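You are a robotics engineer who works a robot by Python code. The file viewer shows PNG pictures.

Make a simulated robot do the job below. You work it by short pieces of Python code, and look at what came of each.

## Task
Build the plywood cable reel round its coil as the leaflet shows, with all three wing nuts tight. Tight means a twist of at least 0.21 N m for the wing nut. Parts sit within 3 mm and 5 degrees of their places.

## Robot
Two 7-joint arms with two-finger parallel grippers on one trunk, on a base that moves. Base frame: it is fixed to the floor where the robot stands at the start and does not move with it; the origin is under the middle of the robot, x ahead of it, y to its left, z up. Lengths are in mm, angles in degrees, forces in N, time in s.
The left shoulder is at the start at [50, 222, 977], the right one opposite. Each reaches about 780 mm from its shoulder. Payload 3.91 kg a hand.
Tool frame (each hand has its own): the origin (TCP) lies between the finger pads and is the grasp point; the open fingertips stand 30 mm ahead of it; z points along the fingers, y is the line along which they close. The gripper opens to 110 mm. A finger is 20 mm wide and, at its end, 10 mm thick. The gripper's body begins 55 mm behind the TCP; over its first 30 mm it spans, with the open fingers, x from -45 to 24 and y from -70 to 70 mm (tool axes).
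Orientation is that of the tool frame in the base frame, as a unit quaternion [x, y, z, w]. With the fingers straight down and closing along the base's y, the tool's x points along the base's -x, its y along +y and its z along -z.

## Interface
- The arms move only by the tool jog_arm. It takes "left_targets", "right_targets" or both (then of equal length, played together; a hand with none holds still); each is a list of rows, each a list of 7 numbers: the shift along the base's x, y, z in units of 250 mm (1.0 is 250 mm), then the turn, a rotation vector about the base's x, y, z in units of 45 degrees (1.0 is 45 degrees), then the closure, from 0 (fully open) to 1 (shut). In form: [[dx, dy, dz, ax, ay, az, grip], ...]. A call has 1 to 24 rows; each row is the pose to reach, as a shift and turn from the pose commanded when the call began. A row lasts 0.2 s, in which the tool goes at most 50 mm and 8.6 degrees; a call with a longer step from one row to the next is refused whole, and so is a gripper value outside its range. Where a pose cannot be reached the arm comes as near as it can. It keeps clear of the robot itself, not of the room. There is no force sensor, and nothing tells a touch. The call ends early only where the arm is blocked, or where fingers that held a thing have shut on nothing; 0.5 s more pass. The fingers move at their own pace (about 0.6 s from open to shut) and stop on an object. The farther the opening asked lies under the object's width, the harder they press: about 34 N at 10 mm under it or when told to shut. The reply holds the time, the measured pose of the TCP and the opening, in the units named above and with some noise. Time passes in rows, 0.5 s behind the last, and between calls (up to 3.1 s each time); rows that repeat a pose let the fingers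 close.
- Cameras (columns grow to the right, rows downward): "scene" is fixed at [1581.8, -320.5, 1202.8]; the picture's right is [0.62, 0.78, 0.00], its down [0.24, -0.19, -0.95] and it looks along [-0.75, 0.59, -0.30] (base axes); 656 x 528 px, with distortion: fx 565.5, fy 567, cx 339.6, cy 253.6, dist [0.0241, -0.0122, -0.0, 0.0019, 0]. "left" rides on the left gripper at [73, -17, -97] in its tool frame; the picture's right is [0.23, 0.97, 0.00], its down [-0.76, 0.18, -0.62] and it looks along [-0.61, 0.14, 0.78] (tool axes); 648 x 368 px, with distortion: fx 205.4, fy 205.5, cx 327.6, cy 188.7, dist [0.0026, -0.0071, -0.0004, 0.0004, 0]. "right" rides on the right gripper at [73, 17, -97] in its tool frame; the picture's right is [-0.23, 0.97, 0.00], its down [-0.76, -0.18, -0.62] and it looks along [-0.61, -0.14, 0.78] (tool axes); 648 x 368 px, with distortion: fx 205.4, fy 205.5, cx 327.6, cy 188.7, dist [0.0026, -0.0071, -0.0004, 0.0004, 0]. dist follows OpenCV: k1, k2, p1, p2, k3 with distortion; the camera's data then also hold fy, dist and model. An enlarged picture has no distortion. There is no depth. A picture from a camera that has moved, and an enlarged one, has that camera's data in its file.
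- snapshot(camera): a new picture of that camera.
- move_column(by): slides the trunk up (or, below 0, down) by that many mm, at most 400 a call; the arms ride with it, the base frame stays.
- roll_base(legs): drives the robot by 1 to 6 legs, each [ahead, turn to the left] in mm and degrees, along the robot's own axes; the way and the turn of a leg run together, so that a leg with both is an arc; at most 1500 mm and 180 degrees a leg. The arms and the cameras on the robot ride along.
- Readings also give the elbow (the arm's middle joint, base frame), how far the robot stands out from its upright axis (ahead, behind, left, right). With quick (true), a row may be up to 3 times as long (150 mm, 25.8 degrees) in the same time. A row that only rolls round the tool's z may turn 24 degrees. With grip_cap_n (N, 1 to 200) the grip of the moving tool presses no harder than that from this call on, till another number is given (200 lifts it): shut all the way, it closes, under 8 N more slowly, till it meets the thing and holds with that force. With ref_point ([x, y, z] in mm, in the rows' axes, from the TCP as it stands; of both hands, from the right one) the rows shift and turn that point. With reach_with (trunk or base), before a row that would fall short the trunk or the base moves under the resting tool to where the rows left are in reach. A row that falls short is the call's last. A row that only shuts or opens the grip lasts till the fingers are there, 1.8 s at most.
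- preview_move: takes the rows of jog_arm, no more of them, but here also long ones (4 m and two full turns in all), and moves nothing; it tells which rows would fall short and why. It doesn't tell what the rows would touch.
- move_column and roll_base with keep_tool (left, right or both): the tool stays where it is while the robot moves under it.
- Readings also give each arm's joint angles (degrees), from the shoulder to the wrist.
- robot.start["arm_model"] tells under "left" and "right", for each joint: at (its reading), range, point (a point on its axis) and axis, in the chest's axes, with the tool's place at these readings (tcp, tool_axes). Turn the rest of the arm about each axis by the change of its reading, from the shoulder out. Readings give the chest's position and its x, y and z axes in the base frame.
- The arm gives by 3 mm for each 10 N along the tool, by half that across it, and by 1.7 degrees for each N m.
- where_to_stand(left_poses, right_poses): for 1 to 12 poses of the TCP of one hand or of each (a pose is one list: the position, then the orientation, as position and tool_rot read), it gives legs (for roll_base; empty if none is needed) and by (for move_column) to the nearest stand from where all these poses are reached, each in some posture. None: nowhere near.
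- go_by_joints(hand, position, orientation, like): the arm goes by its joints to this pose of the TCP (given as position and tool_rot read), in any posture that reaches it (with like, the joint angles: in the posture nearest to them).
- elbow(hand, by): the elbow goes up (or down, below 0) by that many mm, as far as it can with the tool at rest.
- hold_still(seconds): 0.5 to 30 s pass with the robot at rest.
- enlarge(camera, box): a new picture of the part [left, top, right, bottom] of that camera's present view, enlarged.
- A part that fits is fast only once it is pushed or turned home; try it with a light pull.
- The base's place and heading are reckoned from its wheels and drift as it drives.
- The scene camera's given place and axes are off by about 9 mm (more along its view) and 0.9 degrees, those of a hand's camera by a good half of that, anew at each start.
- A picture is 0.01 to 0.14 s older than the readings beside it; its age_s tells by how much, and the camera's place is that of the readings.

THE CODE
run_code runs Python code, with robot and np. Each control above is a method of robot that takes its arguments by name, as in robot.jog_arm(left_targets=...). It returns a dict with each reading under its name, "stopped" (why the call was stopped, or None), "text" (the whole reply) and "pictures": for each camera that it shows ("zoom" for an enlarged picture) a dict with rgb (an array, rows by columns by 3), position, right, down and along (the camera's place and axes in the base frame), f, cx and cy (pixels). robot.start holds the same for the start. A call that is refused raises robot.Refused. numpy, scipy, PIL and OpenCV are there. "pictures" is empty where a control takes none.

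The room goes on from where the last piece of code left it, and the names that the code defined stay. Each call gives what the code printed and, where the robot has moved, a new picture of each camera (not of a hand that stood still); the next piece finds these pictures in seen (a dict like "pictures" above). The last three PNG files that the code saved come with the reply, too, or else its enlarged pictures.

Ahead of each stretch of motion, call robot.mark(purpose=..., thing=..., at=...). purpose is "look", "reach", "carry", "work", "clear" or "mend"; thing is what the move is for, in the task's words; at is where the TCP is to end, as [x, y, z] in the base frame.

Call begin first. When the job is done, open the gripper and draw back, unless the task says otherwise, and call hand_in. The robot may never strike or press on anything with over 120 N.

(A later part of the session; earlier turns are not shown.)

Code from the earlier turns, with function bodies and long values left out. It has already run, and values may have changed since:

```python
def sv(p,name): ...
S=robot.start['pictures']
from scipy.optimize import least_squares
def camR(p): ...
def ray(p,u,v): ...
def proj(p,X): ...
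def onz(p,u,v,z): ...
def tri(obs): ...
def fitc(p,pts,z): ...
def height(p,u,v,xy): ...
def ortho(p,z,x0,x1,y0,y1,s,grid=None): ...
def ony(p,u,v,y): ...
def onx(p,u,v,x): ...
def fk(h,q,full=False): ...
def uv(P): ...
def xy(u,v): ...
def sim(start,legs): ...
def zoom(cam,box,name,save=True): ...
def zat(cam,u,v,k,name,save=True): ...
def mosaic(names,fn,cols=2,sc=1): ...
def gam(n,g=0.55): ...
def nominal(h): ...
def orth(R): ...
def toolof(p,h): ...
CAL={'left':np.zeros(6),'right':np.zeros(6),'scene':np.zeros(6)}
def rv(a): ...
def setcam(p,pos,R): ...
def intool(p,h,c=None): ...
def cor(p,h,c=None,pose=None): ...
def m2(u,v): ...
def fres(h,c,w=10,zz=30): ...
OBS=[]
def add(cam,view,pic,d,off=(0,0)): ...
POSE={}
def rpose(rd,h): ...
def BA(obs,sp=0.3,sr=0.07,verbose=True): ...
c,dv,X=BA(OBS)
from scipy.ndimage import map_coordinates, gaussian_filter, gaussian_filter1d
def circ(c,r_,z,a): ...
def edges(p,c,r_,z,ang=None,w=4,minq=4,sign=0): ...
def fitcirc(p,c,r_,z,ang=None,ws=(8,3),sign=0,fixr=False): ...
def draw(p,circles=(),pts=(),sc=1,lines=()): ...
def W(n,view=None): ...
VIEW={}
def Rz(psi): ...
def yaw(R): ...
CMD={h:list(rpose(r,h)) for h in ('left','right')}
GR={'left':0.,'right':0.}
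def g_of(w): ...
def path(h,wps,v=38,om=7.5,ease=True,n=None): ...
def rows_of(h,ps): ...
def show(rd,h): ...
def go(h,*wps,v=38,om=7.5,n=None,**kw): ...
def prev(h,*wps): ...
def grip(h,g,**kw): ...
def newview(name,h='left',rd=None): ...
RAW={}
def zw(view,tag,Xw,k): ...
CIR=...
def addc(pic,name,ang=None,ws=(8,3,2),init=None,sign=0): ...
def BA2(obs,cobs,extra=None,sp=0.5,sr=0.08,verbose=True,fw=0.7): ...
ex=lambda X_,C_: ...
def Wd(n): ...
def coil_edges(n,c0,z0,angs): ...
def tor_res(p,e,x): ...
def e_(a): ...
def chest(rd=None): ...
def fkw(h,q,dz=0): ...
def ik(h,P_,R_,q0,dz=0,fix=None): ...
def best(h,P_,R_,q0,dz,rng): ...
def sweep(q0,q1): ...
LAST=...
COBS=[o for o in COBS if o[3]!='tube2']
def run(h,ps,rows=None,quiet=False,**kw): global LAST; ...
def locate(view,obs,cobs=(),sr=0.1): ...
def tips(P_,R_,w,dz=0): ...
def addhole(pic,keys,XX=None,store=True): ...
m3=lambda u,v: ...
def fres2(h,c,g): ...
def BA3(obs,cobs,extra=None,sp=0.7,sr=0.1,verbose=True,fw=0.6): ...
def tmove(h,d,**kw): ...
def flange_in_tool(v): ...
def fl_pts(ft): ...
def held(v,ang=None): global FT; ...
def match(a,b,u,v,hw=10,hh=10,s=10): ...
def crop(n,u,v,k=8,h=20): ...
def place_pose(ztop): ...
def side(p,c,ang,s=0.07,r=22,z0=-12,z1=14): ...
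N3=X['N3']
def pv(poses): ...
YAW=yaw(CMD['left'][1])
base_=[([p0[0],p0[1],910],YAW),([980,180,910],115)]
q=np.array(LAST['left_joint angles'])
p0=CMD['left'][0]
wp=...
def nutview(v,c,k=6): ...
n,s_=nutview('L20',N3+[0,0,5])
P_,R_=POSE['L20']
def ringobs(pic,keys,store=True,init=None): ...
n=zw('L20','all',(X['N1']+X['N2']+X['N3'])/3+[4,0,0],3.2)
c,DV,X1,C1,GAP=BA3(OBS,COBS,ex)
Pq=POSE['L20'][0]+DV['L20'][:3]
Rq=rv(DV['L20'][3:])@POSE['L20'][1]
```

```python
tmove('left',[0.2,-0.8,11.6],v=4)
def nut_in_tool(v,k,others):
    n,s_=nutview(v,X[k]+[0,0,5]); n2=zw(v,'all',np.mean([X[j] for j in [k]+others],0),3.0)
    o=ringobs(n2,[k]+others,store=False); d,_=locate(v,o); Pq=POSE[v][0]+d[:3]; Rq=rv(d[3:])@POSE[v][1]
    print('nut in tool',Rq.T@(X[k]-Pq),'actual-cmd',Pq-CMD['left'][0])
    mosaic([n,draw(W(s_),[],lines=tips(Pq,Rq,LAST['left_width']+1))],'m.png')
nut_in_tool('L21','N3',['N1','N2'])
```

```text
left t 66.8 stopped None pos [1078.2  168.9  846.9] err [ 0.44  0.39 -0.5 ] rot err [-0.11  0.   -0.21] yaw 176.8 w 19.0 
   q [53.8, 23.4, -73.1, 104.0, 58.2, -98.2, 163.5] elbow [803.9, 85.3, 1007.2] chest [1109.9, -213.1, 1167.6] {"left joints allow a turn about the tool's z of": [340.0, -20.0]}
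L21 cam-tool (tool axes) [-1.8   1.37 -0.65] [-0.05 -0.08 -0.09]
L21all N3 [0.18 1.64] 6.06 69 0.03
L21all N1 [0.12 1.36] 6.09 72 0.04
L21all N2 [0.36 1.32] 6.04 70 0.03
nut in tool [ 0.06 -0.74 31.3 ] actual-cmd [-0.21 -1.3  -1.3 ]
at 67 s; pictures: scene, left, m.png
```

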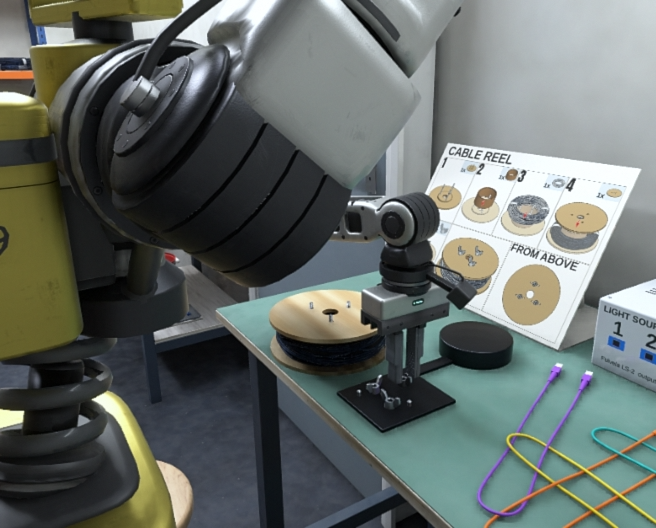

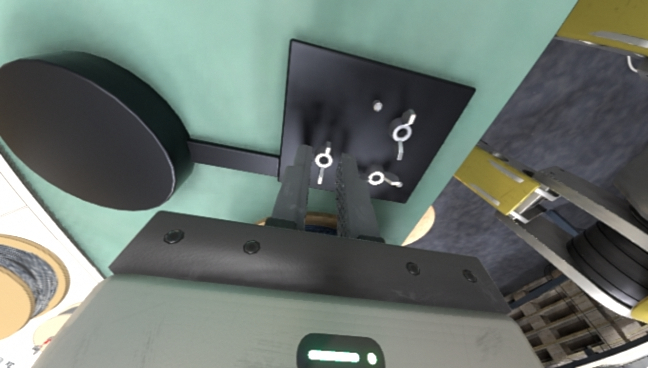

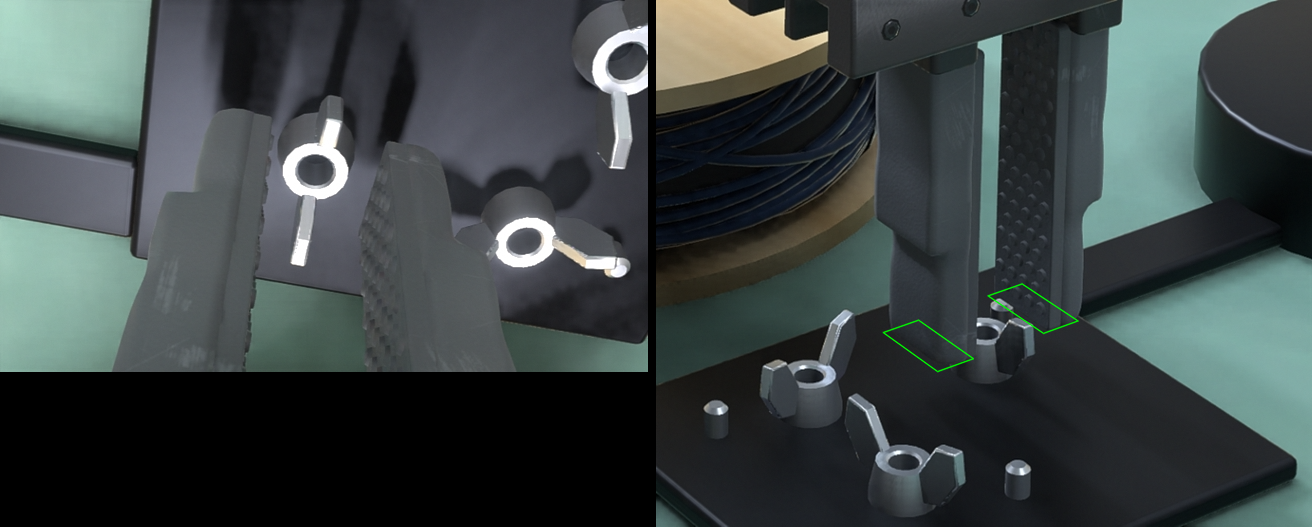

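```python
grip('left',1.0)
a=nutview('L22',X['N3']+[0,0,5])
if 0.3<LAST['left_width']<4:
    robot.mark(purpose='carry',thing='first wing nut',at=[916,195,905])
    tmove('left',[0,0,-20],v=6)
    b=nutview('L23',X['N3']+[0,0,25]); mosaic([a[0],a[1],b[0],b[1]],'m.png')
else: mosaic(list(a),'m.png')
```

```text
left t 67.5 stopped None pos [1078.   168.9  846.9] err [ 0.24  0.39 -0.5 ] rot err [-0.11  0.   -0.21] yaw 176.8 w 2.2 
   q [53.8, 23.4, -73.1, 104.0, 58.2, -98.2, 163.5] elbow [803.9, 85.3, 1007.2] chest [1109.9, -213.1, 1167.6] {"left joints allow a turn about the tool's z of": [340.0, -20.0]}
L22 cam-tool (tool axes) [-1.7   1.39 -0.56] [-0.06 -0.09 -0.09]
left t 68.6 stopped None pos [1078.7  168.9  867. ] err [ 0.94  0.39 -0.4 ] rot err [-0.11  0.   -0.21] yaw 176.8 w 2.2 
   q [56.3, 23.5, -72.4, 105.6, 61.0, -100.1, 164.9] elbow [801.8, 94.5, 1019.9] chest [1108.8, -212.0, 1167.6] {"left joints allow a turn about the tool's z of": [340.0, -20.0]}
L23 cam-tool (tool axes) [-1.28  0.98 -1.1 ] [ 0.04 -0.07 -0.08]
at 69 s; pictures: scene, left, m.png
```

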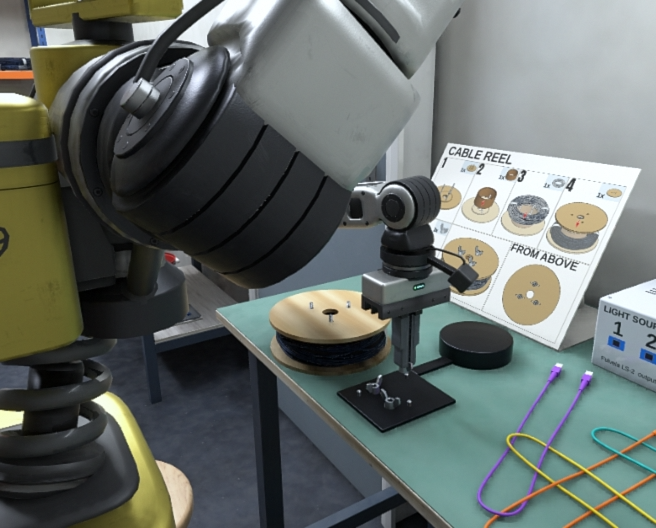

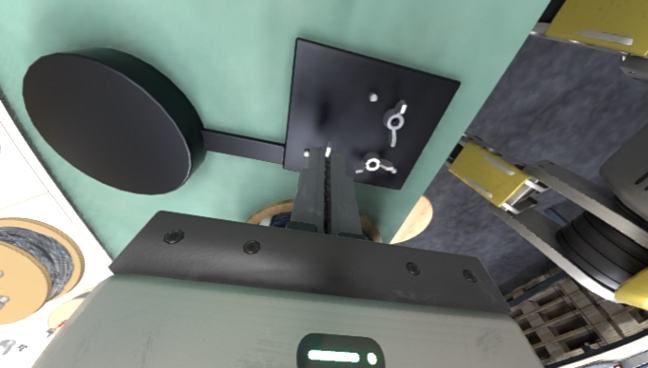

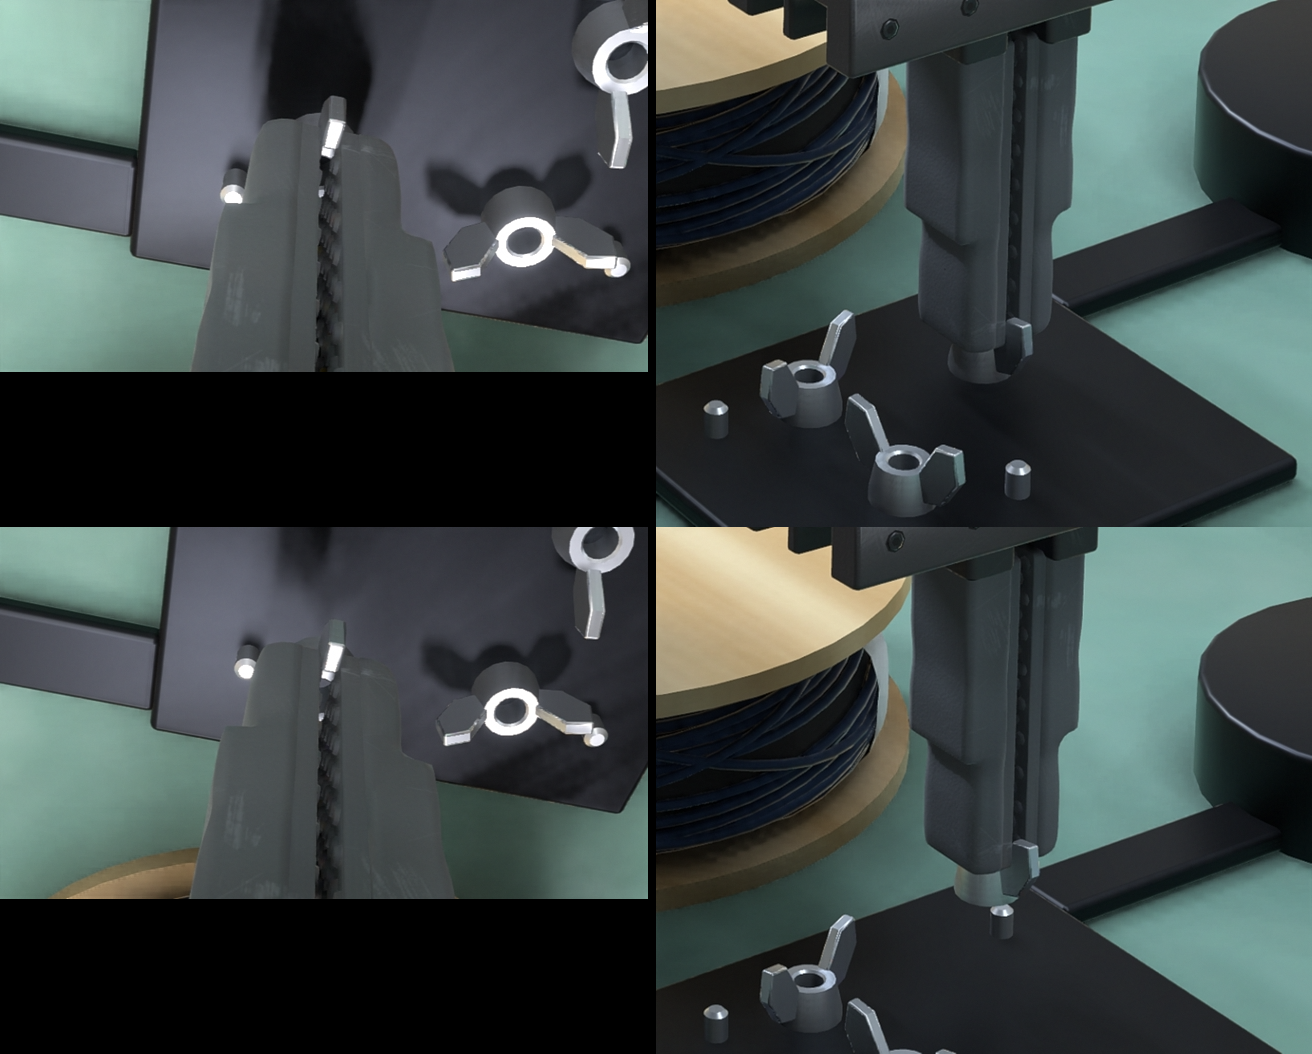

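```python
Cb=CIR['base'][:2].copy(); ZF=856.8
def carry_to(k,psi,off=(0,0,0)):
    p0=CMD['left'][0]; T=np.r_[X[k][:2],912.]+off; d=(p0-T)[:2]; d/=np.linalg.norm(d); y0=yaw(CMD['left'][1])%360
    go('left',([*(p0[:2]-12*d),908],Rz(y0+(psi-y0)*.15)),([*(p0[:2]-60*d),926],Rz(y0+(psi-y0)*.4)),([*(T[:2]+7*d),924],Rz(psi-(psi-y0)*.03)),([*T[:2],917],Rz(psi)),(T,),v=18)
carry_to('C',190)
def studview(v,k):
    newview(v); n=zw(v,'st',[*Cb,861],2.8); u,w=proj(cor(S['scene'],'scene'),[*Cb,865])[0]; zat('scene',u,w,6,'s'+v,0); return n,'s'+v
n,s_=studview('L24','C')
tops=[(X[k],1.8,X[k][2]) for k in 'ABC']
mosaic([draw(W(n),tops+[(Cb,12.9,ZF)],sc=2),draw(W(s_),tops+[(X['C'],7.3,870.5)],sc=2)[250:750]],'m.png',1)
```

```text
left t 71.8 stopped None pos [915.8 194.  910.9] err [ 0.03 -0.65 -1.1 ] rot err [ 0.02 -0.23 -0.13] yaw -170.1 w 2.2 
   q [53.9, 50.9, -59.1, 114.4, 70.5, -99.8, 159.0] elbow [680.8, 29.6, 1059.3] chest [1109.8, -212.4, 1167.9] {"left joints allow a turn about the tool's z of": [330.0, -20.0]}
L24 cam-tool (tool axes) [-1.43 -1.63  0.73] [-0.01 -0.04  0.01]
at 72 s; pictures: scene, left, m.png
```

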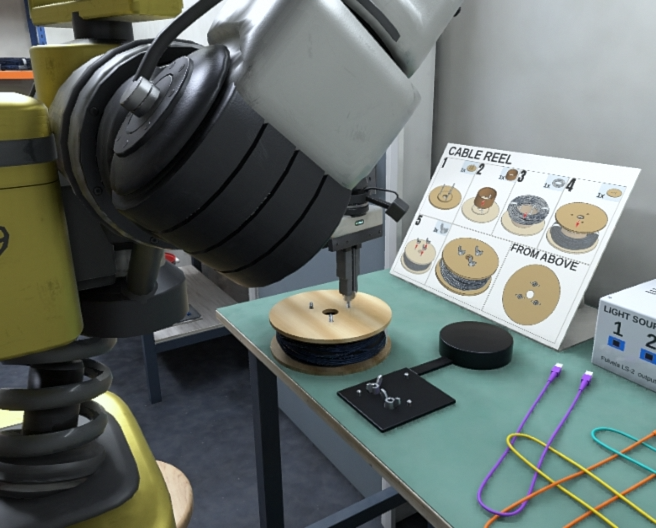

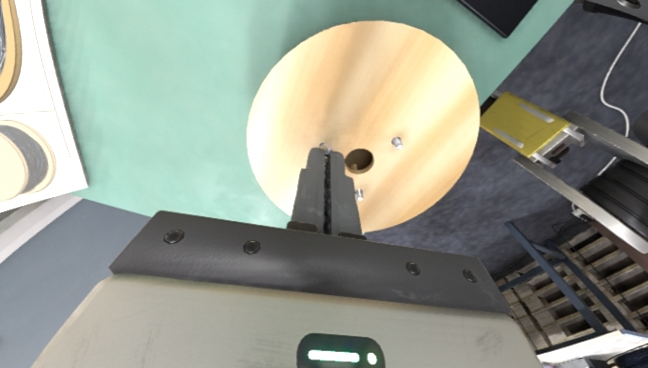

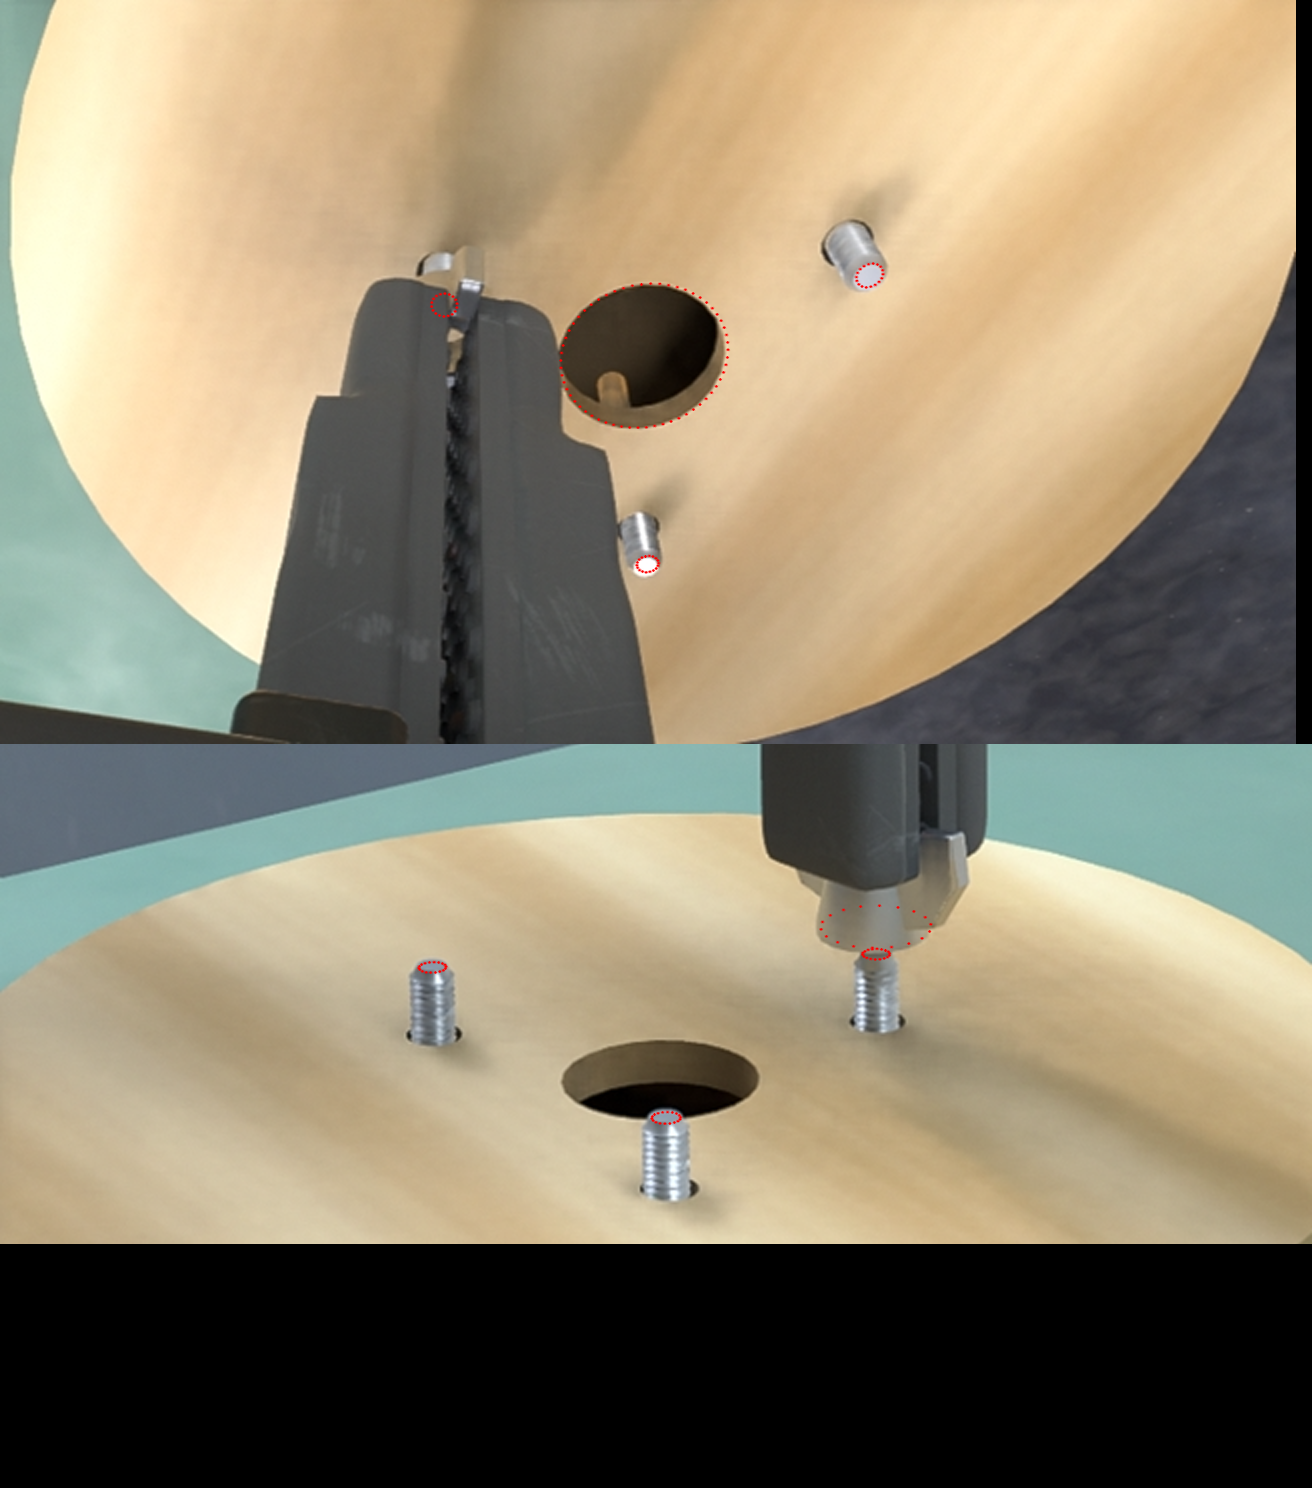

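```python
def reel_scene(s_):
    p=W(s_); c2,r2,n,m=fitcirc(p,REEL,12.9,ZF,ws=(8,3,2),sign=1); c3,r3,n3,m3_=fitcirc(p,c2,95,ZF,np.r_[np.arange(-85,15,3)],ws=(5,2),fixr=True); return c2,c3
REEL=Cb.copy()
def reel_hand(v):
    """top flange centre relative to the TCP (base axes), from its rim"""
    n=zw(v,'rim',[*REEL,ZF],1.35); p=W(n); P_,R_=POSE[v]; y=yaw(R_)
    ang=np.arange(0,360,3.); Q=circ(REEL,95,ZF,ang); q=proj(W(v+'full'),Q)
    ok=(q[:,1]<200+(q[:,0]-160)*0.135)&~((q[:,0]>235)&(q[:,0]<410)&(q[:,1]>135))
    c2,r2,nn,m=fitcirc(p,REEL,95,ZF,ang[ok],ws=(7,3,2))
    e=edges(p,c2,r2,ZF,ang[ok],2); Pp_=np.array([onz(p,*u,ZF)[:2] for u in e]); s=least_squares(lambda x:np.linalg.norm(Pp_-x[:2],axis=1)-x[2],np.r_[c2,r2],loss='cauchy',f_scale=.2)
    C=p['position']+(np.r_[s.x[:2],ZF]-p['position'])*95.02/s.x[2]; return C-P_
def state(v,k,show_=True):
    n,s_=studview(v,k); rel=reel_hand(v); c2,c3=reel_scene(s_)
    tcp=np.r_[Cb,ZF]-rel
    print(v,'TCP-stud',(tcp-X[k])[:2],'TCP z %.2f'%tcp[2],'z-cmd %.2f'%(tcp[2]-CMD['left'][0][2]),'| reel shift',c2-Cb,c3-Cb)
    if show_:
        u,w=proj(W(s_),X[k])[0]; mosaic([n,crop(s_,u,w-5,4,60)],'m.png')
    return tcp
print(np.r_[Cb,ZF]-reel_hand('L24')-X['C'],reel_scene('sL24')[0]-Cb,reel_scene('sL24')[1]-Cb)
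p0=CMD['left'][0]
go('left',(p0+[0,0.5,-2.5],),(p0+[0,0.5,-7.4],),v=2.2)
state('L25','C')
```

```text
[ 0.23 -1.16 44.14] [-0.09  0.23] [-0.2   0.18]
left t 73.0 stopped None pos [915.6 194.5 904. ] err [-0.17 -0.65 -0.6 ] rot err [ 0.02 -0.23 -0.24] yaw -170.2 w 2.2 
   q [53.2, 50.7, -59.5, 113.9, 69.7, -99.0, 158.6] elbow [681.2, 32.2, 1054.8] chest [1109.8, -212.4, 1167.9] {"left joints allow a turn about the tool's z of": [330.0, -10.0]}
L25 cam-tool (tool axes) [-1.24 -1.32 -1.14] [-0.05 -0.   -0.03]
L25 TCP-stud [ 0.37 -0.61] TCP z 903.67 z-cmd -0.93 | reel shift [-0.09  0.22] [-0.19  0.19]
at 73 s; pictures: scene, left, m.png
```

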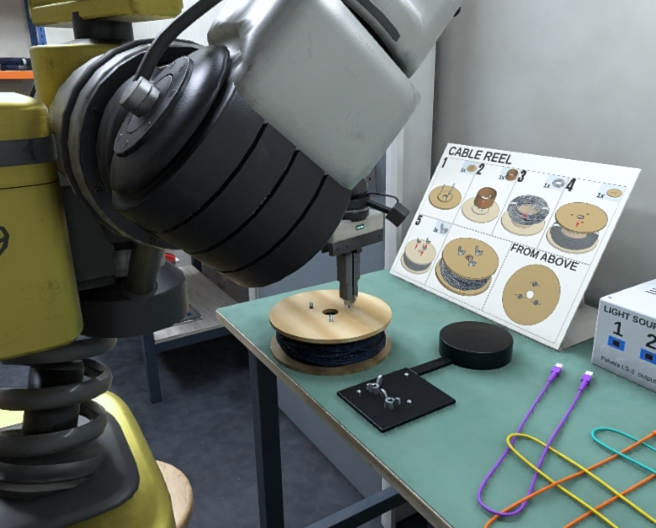

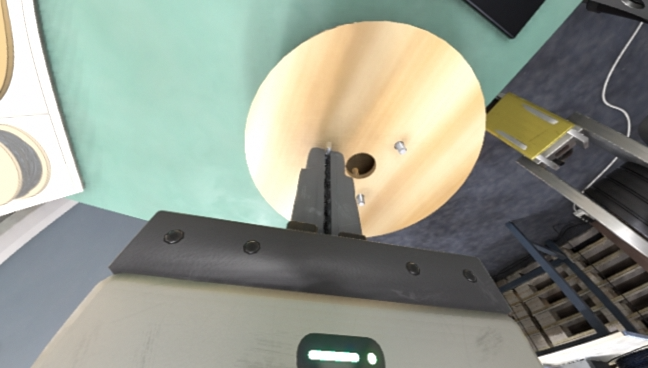

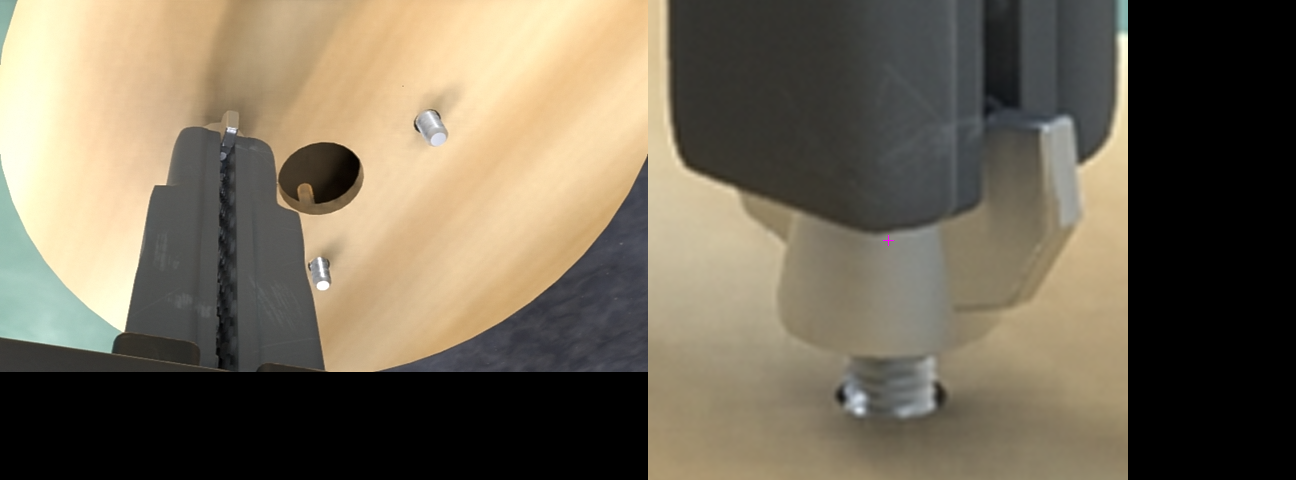

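```python
PSI=190.
def spin(dpsi,dz=0,dxy=(0,0),g=None,pre=None,step=22.,post=None,**kw):
    """roll about the tool's axis; pre=(dz) first, post=grip at the end"""
    global PSI
    P0=CMD['left'][0]; g=GR['left'] if g is None else g; rows=[]; z0=0
    if pre is not None: z0=pre; rows.append([0,0,z0/250,0,0,0,g])
    N=max(1,int(np.ceil(abs(dpsi)/step)))
    while True:
        wv=np.minimum(1,np.minimum(np.arange(1,N+1),np.arange(N,0,-1))/2.) if N>3 else np.ones(N)
        if abs(dpsi)*wv.max()/wv.sum()<=step+1: break
        N+=1
    for s in np.cumsum(wv)/wv.sum(): rows.append([dxy[0]*s/250,dxy[1]*s/250,(z0+dz*s)/250,0,0,dpsi*s/45,g])
    if post is not None: rows.append(rows[-1][:6]+[post]); g=post
    rows=[[float(x) for x in r_] for r_ in rows]; newpsi=PSI+dpsi
    try: rd=run('left',[(P0+[dxy[0],dxy[1],z0+dz],Rz(newpsi),g)],rows=rows,**kw)
    except RuntimeError: PSI=newpsi; raise
    PSI=newpsi; return rd
robot.mark(purpose='work',thing='first wing nut',at=[916,195,898])
spin(-322,dz=-1.1,pre=-1.5,step=18)
state('L26','C')
```

```text
left t 77.2 stopped None pos [915.8 195.  901. ] err [ 0.03 -0.15 -1.  ] rot err [ 0.05 -0.1   0.16] yaw -131.8 w 2.2 
   q [70.7, 54.5, -81.7, 113.7, 76.8, -87.5, -159.8] elbow [669.7, 42.0, 1106.7] chest [1108.7, -213.3, 1166.8] {"left joints allow a turn about the tool's z of": [10.0, -340.0]}
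L26 cam-tool (tool axes) [ 0.21 -2.12  0.83] [0.02 0.08 0.13]
L26 TCP-stud [ 0.7  -0.43] TCP z 900.48 z-cmd -1.52 | reel shift [-0.19  0.19] [-0.29  0.15]
at 77 s; pictures: scene, left, m.png
```

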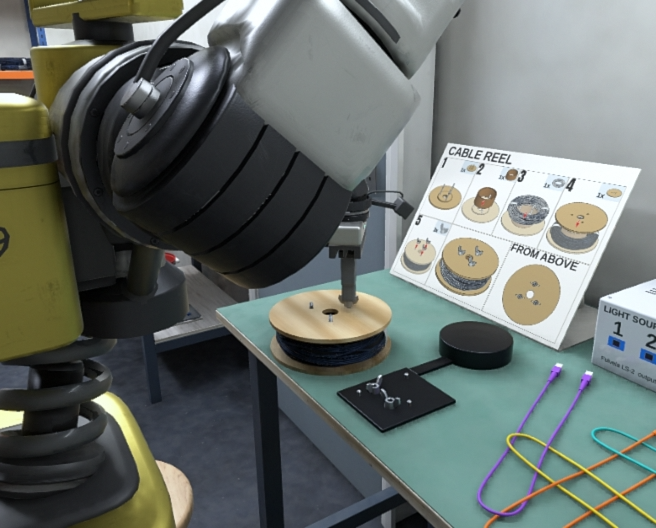

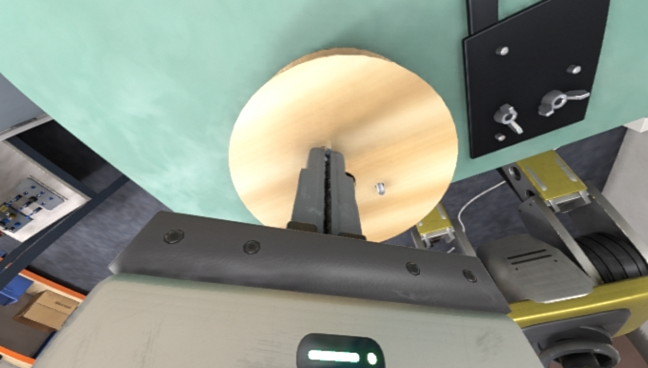

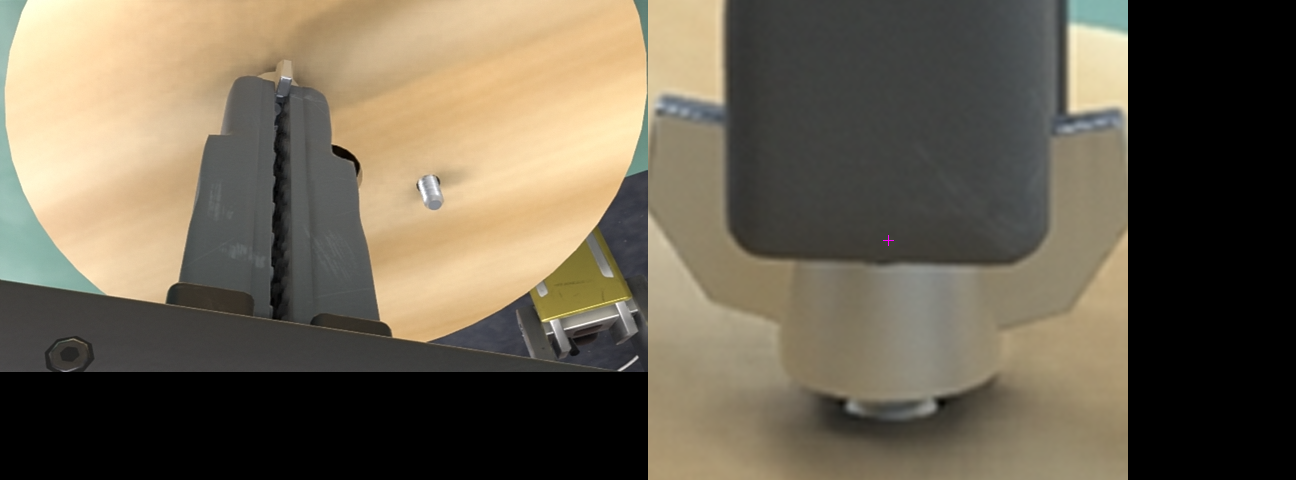

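```python
grip('left',g_of(40))
state('L27','C',False); n=zw('L27','nut',X['C']+[0,0,3],5); u,w=proj(W('sL27'),X['C'])[0]; mosaic([n,crop('sL27',u,w-5,4,60)],'m.png')
```

```text
left t 77.8 stopped None pos [916.1 195.6 901.7] err [ 0.33  0.45 -0.3 ] rot err [ 0.05 -0.1   0.05] yaw -131.9 w 39.8 
   q [70.8, 54.5, -81.5, 113.7, 76.9, -87.6, -159.9] elbow [667.0, 42.2, 1107.8] chest [1108.7, -213.4, 1166.9] {"left joints allow a turn about the tool's z of": [10.0, -340.0]}
L27 cam-tool (tool axes) [-0.97 -0.3  -1.61] [-0.05 -0.01  0.04]
L27 TCP-stud [ 0.77 -0.31] TCP z 901.52 z-cmd -0.48 | reel shift [-0.18  0.18] [-0.28  0.15]
at 78 s; pictures: scene, left, m.png
```

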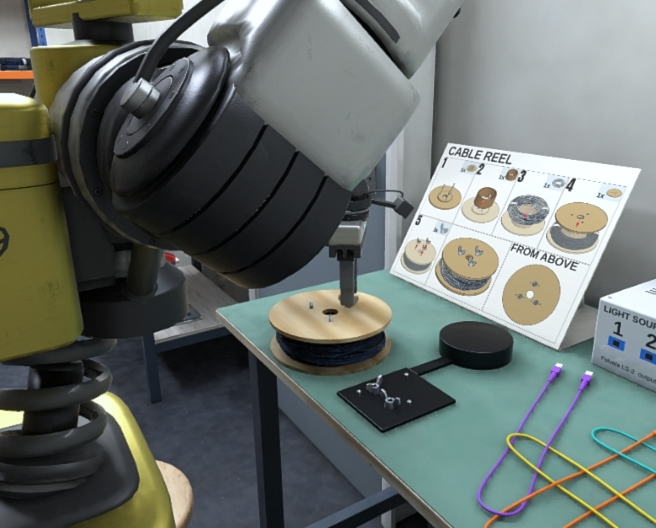

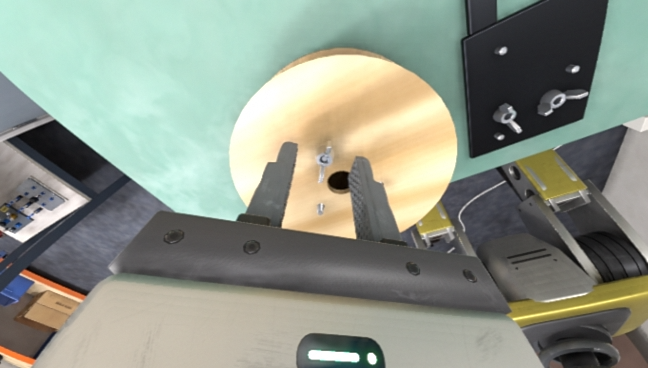

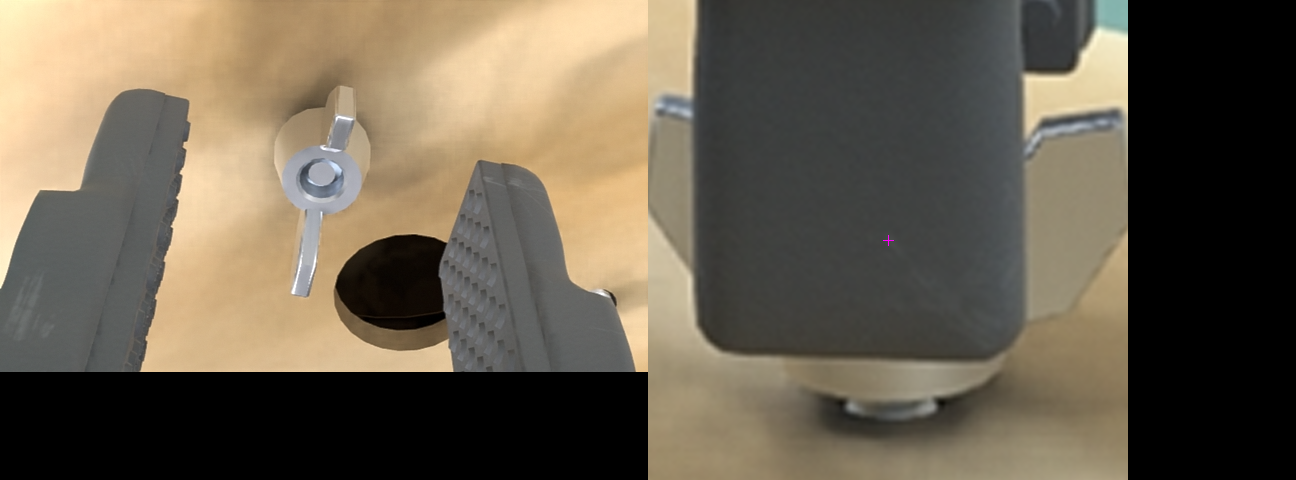

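```python
def nut_gap(s_,k):
    p=W(s_); c=X[k][:2]+(reel_scene(s_)[0]-Cb); az=np.degrees(np.arctan2(*(p['position'][:2]-c)[::-1])); im=gaussian_filter(np.asarray(p['rgb']).astype(float).mean(2),0.6)
    zs=np.arange(ZF-1.5,ZF+8,0.05); a=np.arange(az-50,az+51,4.); pr=[]
    for z in zs: q=proj(p,circ(c,7.3,z,a)); pr.append(map_coordinates(im,[q[:,1],q[:,0]],order=1).mean())
    g=gaussian_filter1d(np.array(pr),3,order=1); return round(float(zs[g.argmax()]-ZF),2)
print('gap',nut_gap('sL26','C'))
spin(332,dz=-1.0,post=1.0)
state('L28','C',False); print('gap',nut_gap('sL28','C'))
assert LAST['left_width']<3.5
spin(-180,dz=-1.3)
state('L29','C'); print('gap',nut_gap('sL29','C'))
```

```text
gap 2.65
left t 81.9 stopped None pos [915.6 194.8 901.8] err [-0.17 -0.35  0.8 ] rot err [-0.11 -0.02 -0.08] yaw -160.1 w 2.1 
   q [52.8, 50.5, -59.4, 113.6, 69.2, -99.1, 168.7] elbow [680.6, 29.9, 1053.0] chest [1108.7, -213.5, 1167.2] {"left joints allow a turn about the tool's z of": [340.0, 0.0]}
L28 cam-tool (tool axes) [-0.4  -1.47 -0.7 ] [ 0.08  0.03 -0.05]
L28 TCP-stud [ 0.82 -0.76] TCP z 900.78 z-cmd -0.22 | reel shift [-0.35  0.33] [-0.45  0.3 ]
gap 2.5
left t 84.1 stopped None pos [915.5 194.  901.6] err [-0.27 -1.15  1.9 ] rot err [-0.04  0.23  0.04] yaw 20.0 w 2.1 
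   q [63.8, 53.6, -73.4, 113.7, 74.0, -91.6, -9.0] elbow [673.1, 38.4, 1088.9] chest [1108.3, -213.8, 1169.4] {"left joints allow a turn about the tool's z of": [160.0, -180.0]}
L29 cam-tool (tool axes) [0.95 1.33 0.33] [-0.01 -0.27  0.07]
L29 TCP-stud [ 0.38 -0.22] TCP z 900.41 z-cmd 0.71 | reel shift [-0.35  0.34] [-0.44  0.31]
gap 1.9
at 84 s; pictures: scene, left, m.png
```

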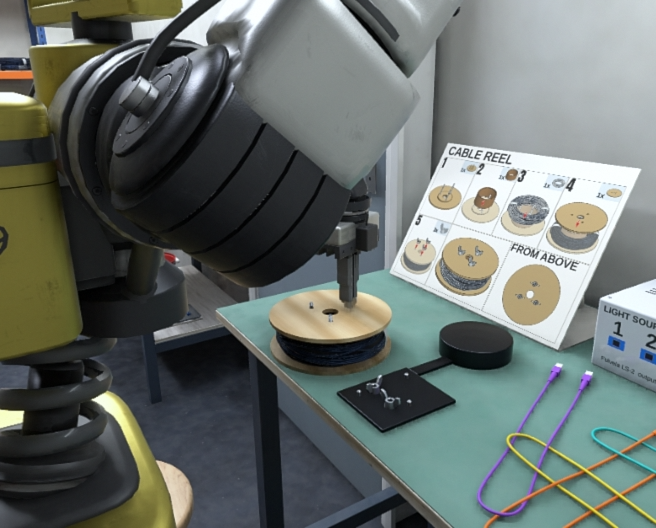

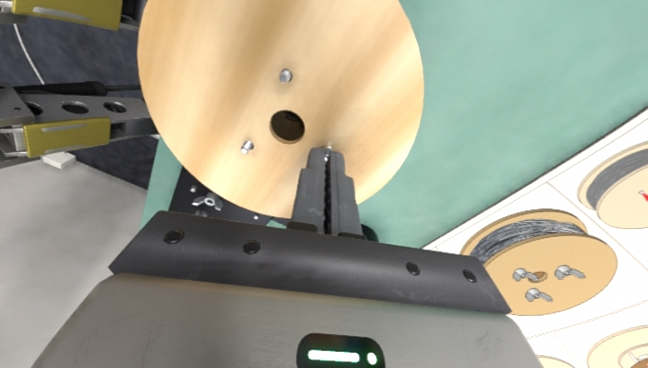

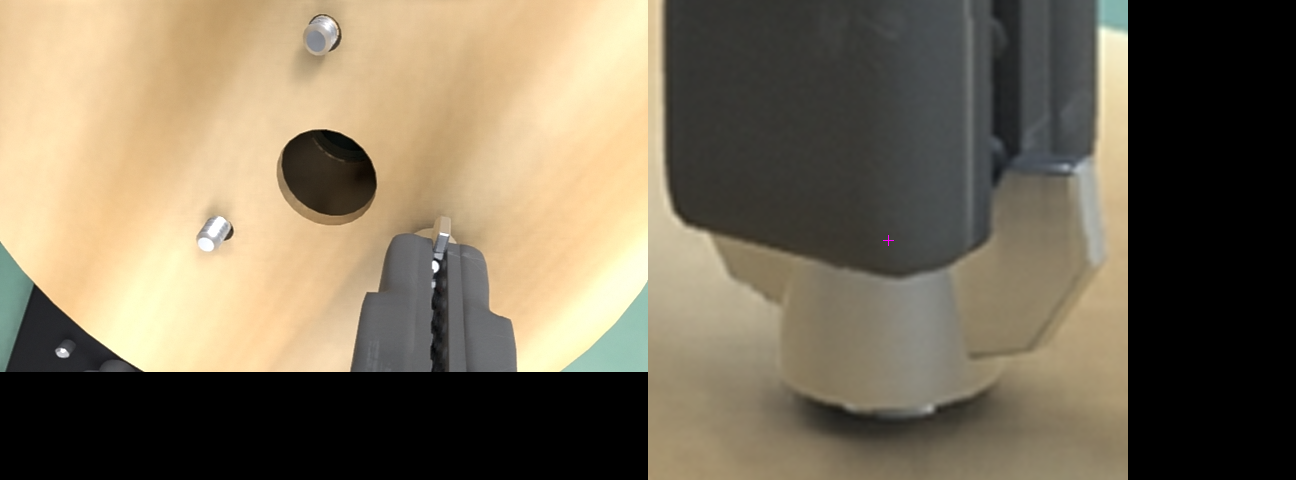

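```python
VN=[29]
def chk(k,show_=False):
    VN[0]+=1; v='L%d'%VN[0]; t=state(v,k,show_); g=nut_gap('s'+v,k); R_=rpose(LAST,'left')[1]
    print('   gap',g,'width',LAST['left_width'],'yaw lag %.2f'%((yaw(R_)-PSI+180)%360-180),'cam lag %.2f'%((yaw(RAW[v][3])-PSI+180)%360-180),'psi',PSI); return g,t
spin(-152,dz=-0.3,post=g_of(40),quiet=True)
spin(332,dz=-0.2,post=1.0,quiet=True); g,t=chk('C')
assert LAST['left_width']<3.5
spin(-260,dz=-0.9,quiet=True); g,t=chk('C',True)
```

```text
L30 cam-tool (tool axes) [-1.51 -0.43  0.78] [-0.2  -0.06  0.06]
L30 TCP-stud [ 0.98 -1.18] TCP z 898.84 z-cmd -0.36 | reel shift [-0.44  0.45] [-0.54  0.41]
   gap 1.4 width 2.1 yaw lag 0.15 cam lag 0.09 psi 200.0
L31 cam-tool (tool axes) [-0.24 -1.58  0.51] [ 0.1  -0.    0.07]
L31 TCP-stud [ 0.78 -0.49] TCP z 898.03 z-cmd -0.27 | reel shift [-0.18  0.66] [-0.28  0.64]
   gap 0.65 width 2.1 yaw lag -0.00 cam lag -0.07 psi -60.0
at 93 s; pictures: scene, left, m.png
```

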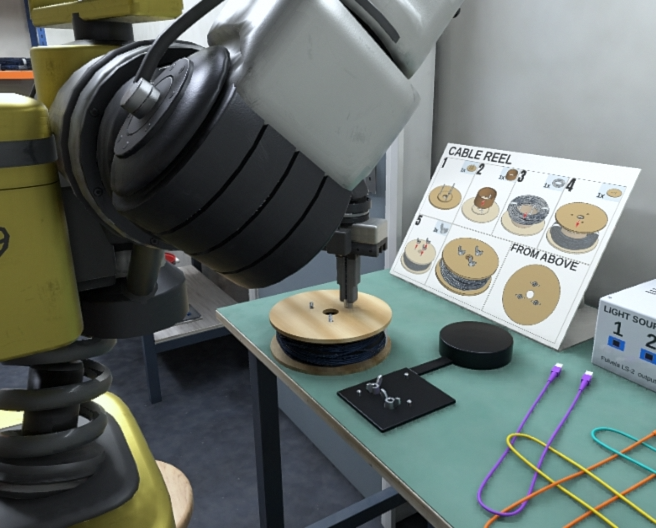

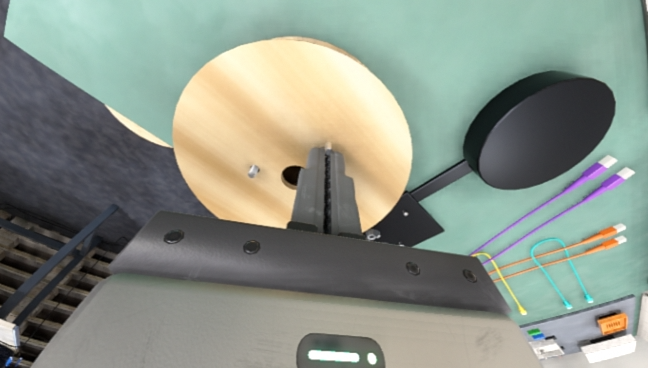

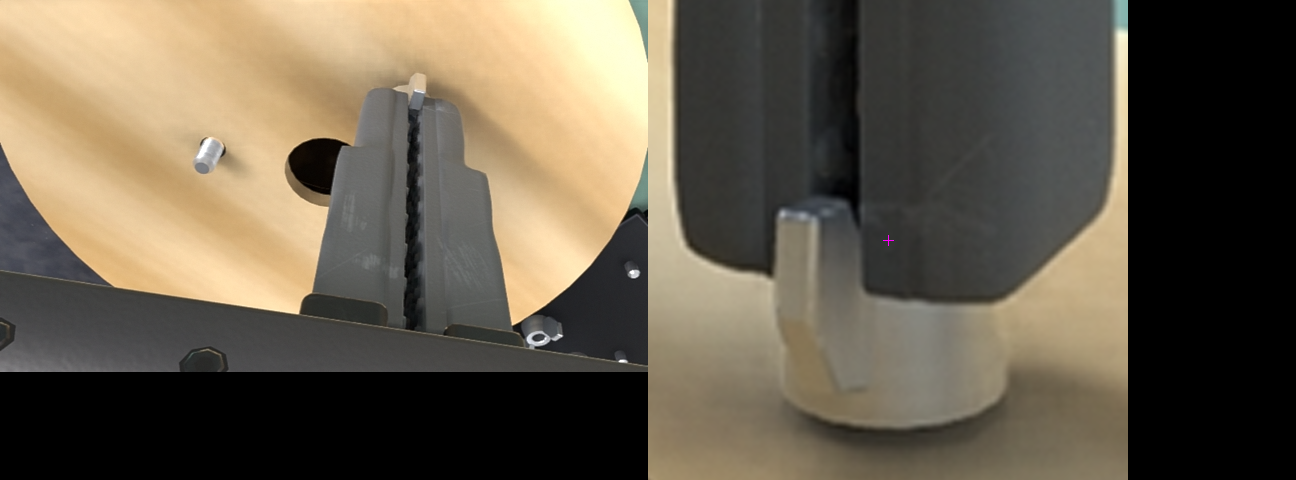

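```python
def stud_px(s_,ref,keys):
    out={}
    for k in keys:
        u,w=np.round(proj(W(ref),X[k]-[0,0,4])[0]).astype(int); out[k]=match(ref,s_,u,w,14,24,25)
    return out
spin(-72,dz=-0.2,quiet=True); g,t=chk('C'); print(stud_px('sL%d'%VN[0],'sL24','AB'))
if LAST['left_width']<2.5 and g>0.25:
    grip('left',g_of(40),quiet=True)
    spin(332,dz=0,post=1.0,quiet=True); g,t=chk('C',True); print(stud_px('sL%d'%VN[0],'sL24','AB'))
```

```text
L32 cam-tool (tool axes) [-1.52 -0.07 -0.86] [-0.11 -0.11 -0.12]
L32 TCP-stud [ 1.07 -0.96] TCP z 897.85 z-cmd -0.25 | reel shift [-0.21  0.64] [-0.31  0.62]
   gap 0.45 width 2.1 yaw lag -0.35 cam lag -0.24 psi -132.0
{'A': array([ 0.75, -0.95,  0.84]), 'B': array([-2.65, -0.15,  0.97])}
L33 cam-tool (tool axes) [-1.6  -0.32  0.71] [-0.05  0.02 -0.07]
L33 TCP-stud [ 0.29 -1.29] TCP z 897.57 z-cmd -0.53 | reel shift [-0.36  1.08] [-0.44  1.01]
   gap 0.35 width 2.1 yaw lag 0.04 cam lag 0.10 psi 200.0
{'A': array([ 1.75, -1.55,  0.87]), 'B': array([-2.35, -0.75,  0.98])}
at 100 s; pictures: scene, left, m.png
```

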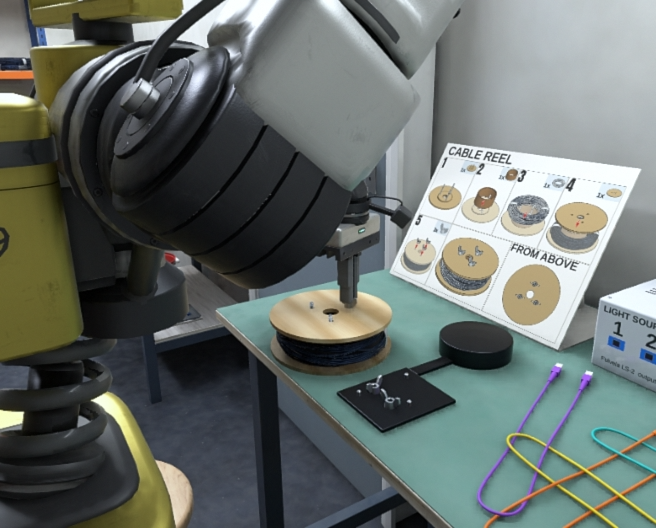

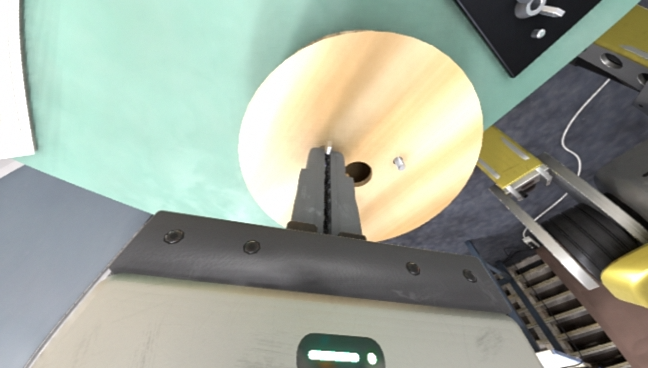

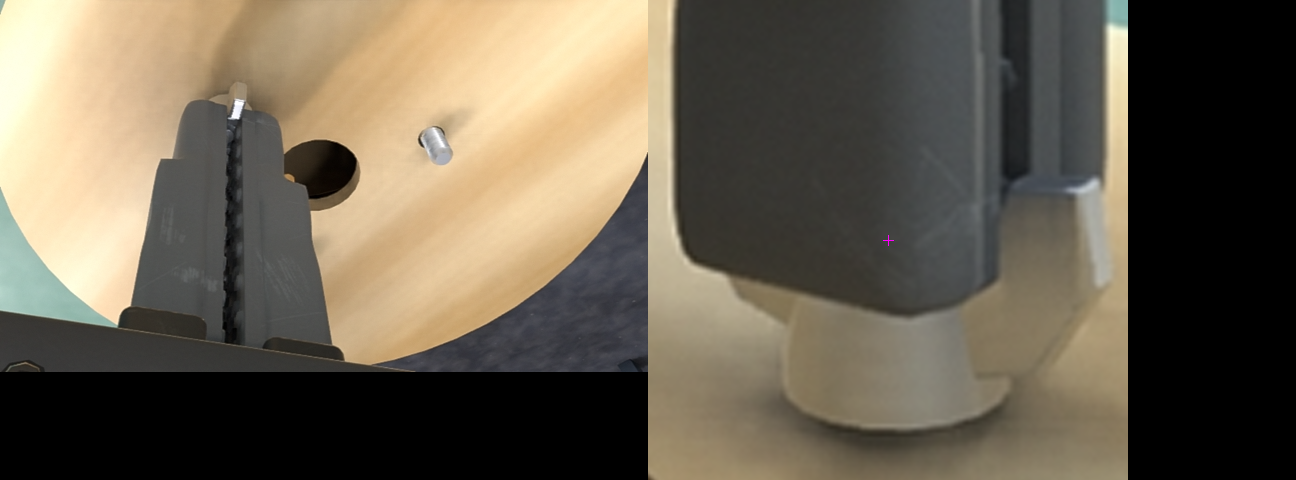

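```python
def tighten(k,others,steps,press=0,wmax=2.45,lagmax=0.5):
    for i,a in enumerate(steps):
        ref='sL%d'%VN[0]
        spin(-a,dz=-a/360-(press if i==0 else 0),quiet=True,step=15); g,t=chk(k,True)
        m=stud_px('sL%d'%VN[0],ref,others); print('   moved',m,'q7',LAST['left_joint angles'][6])
        lag=(yaw(rpose(LAST,'left')[1])-PSI+180)%360-180
        if LAST['left_width']>wmax or lag>lagmax or max(np.abs(x[:2]).max() for x in m.values())>3: print('RESISTS'); break
tighten('C','AB',[70,30,30,30,30],press=3.5)
```

```text
L34 cam-tool (tool axes) [-0.49  1.55  1.13] [-0.02 -0.07  0.06]
L34 TCP-stud [-0.03 -0.66] TCP z 897.52 z-cmd 3.11 | reel shift [-0.35  1.07] [-0.44  1.02]
   gap 0.15 width 2.1 yaw lag 0.20 cam lag 0.14 psi 130.0
   moved {'A': array([-0.05, -0.05,  0.87]), 'B': array([ 0.05, -0.05,  1.  ])} q7 99.9
L35 cam-tool (tool axes) [-0.71  1.94 -0.17] [ 0.04 -0.04 -0.12]
L35 TCP-stud [ 0.38 -0.24] TCP z 897.47 z-cmd 3.14 | reel shift [-0.35  1.08] [-0.44  1.02]
   gap 0.05 width 2.1 yaw lag -0.18 cam lag -0.06 psi 100.0
   moved {'A': array([0.05, 0.05, 0.99]), 'B': array([-0.05, -0.05,  1.  ])} q7 70.0
L36 cam-tool (tool axes) [1.19 1.52 1.32] [ 0.03 -0.06  0.06]
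L36 TCP-stud [ 0.67 -0.22] TCP z 897.28 z-cmd 3.04 | reel shift [-0.35  1.08] [-0.44  1.02]
   gap -0.05 width 2.1 yaw lag 0.05 cam lag -0.01 psi 70.0
   moved {'A': array([0.15, 0.15, 0.82]), 'B': array([ 0.05, -0.05,  1.  ])} q7 40.5
L37 cam-tool (tool axes) [ 1.45 -0.29 -0.53] [0.06 0.01 0.1 ]
L37 TCP-stud [ 0.97 -0.33] TCP z 897.19 z-cmd 3.03 | reel shift [-0.35  1.08] [-0.43  1.03]
   gap -0.1 width 2.1 yaw lag 0.13 cam lag 0.03 psi 40.0
   moved {'A': array([-0.05, -0.05,  0.99]), 'B': array([ 0.05, -0.05,  1.  ])} q7 11.1
L38 cam-tool (tool axes) [ 0.66  0.43 -1.  ] [-0.17 -0.   -0.07]
L38 TCP-stud [ 1.12 -0.37] TCP z 896.82 z-cmd 2.75 | reel shift [-0.35  1.08] [-0.44  1.02]
   gap -0.2 width 2.1 yaw lag -0.24 cam lag -0.18 psi 10.0
   moved {'A': array([-0.05, -0.05,  0.97]), 'B': array([ 0.05, -0.05,  1.  ])} q7 -19.0
at 105 s; pictures: scene, left, m.png
```

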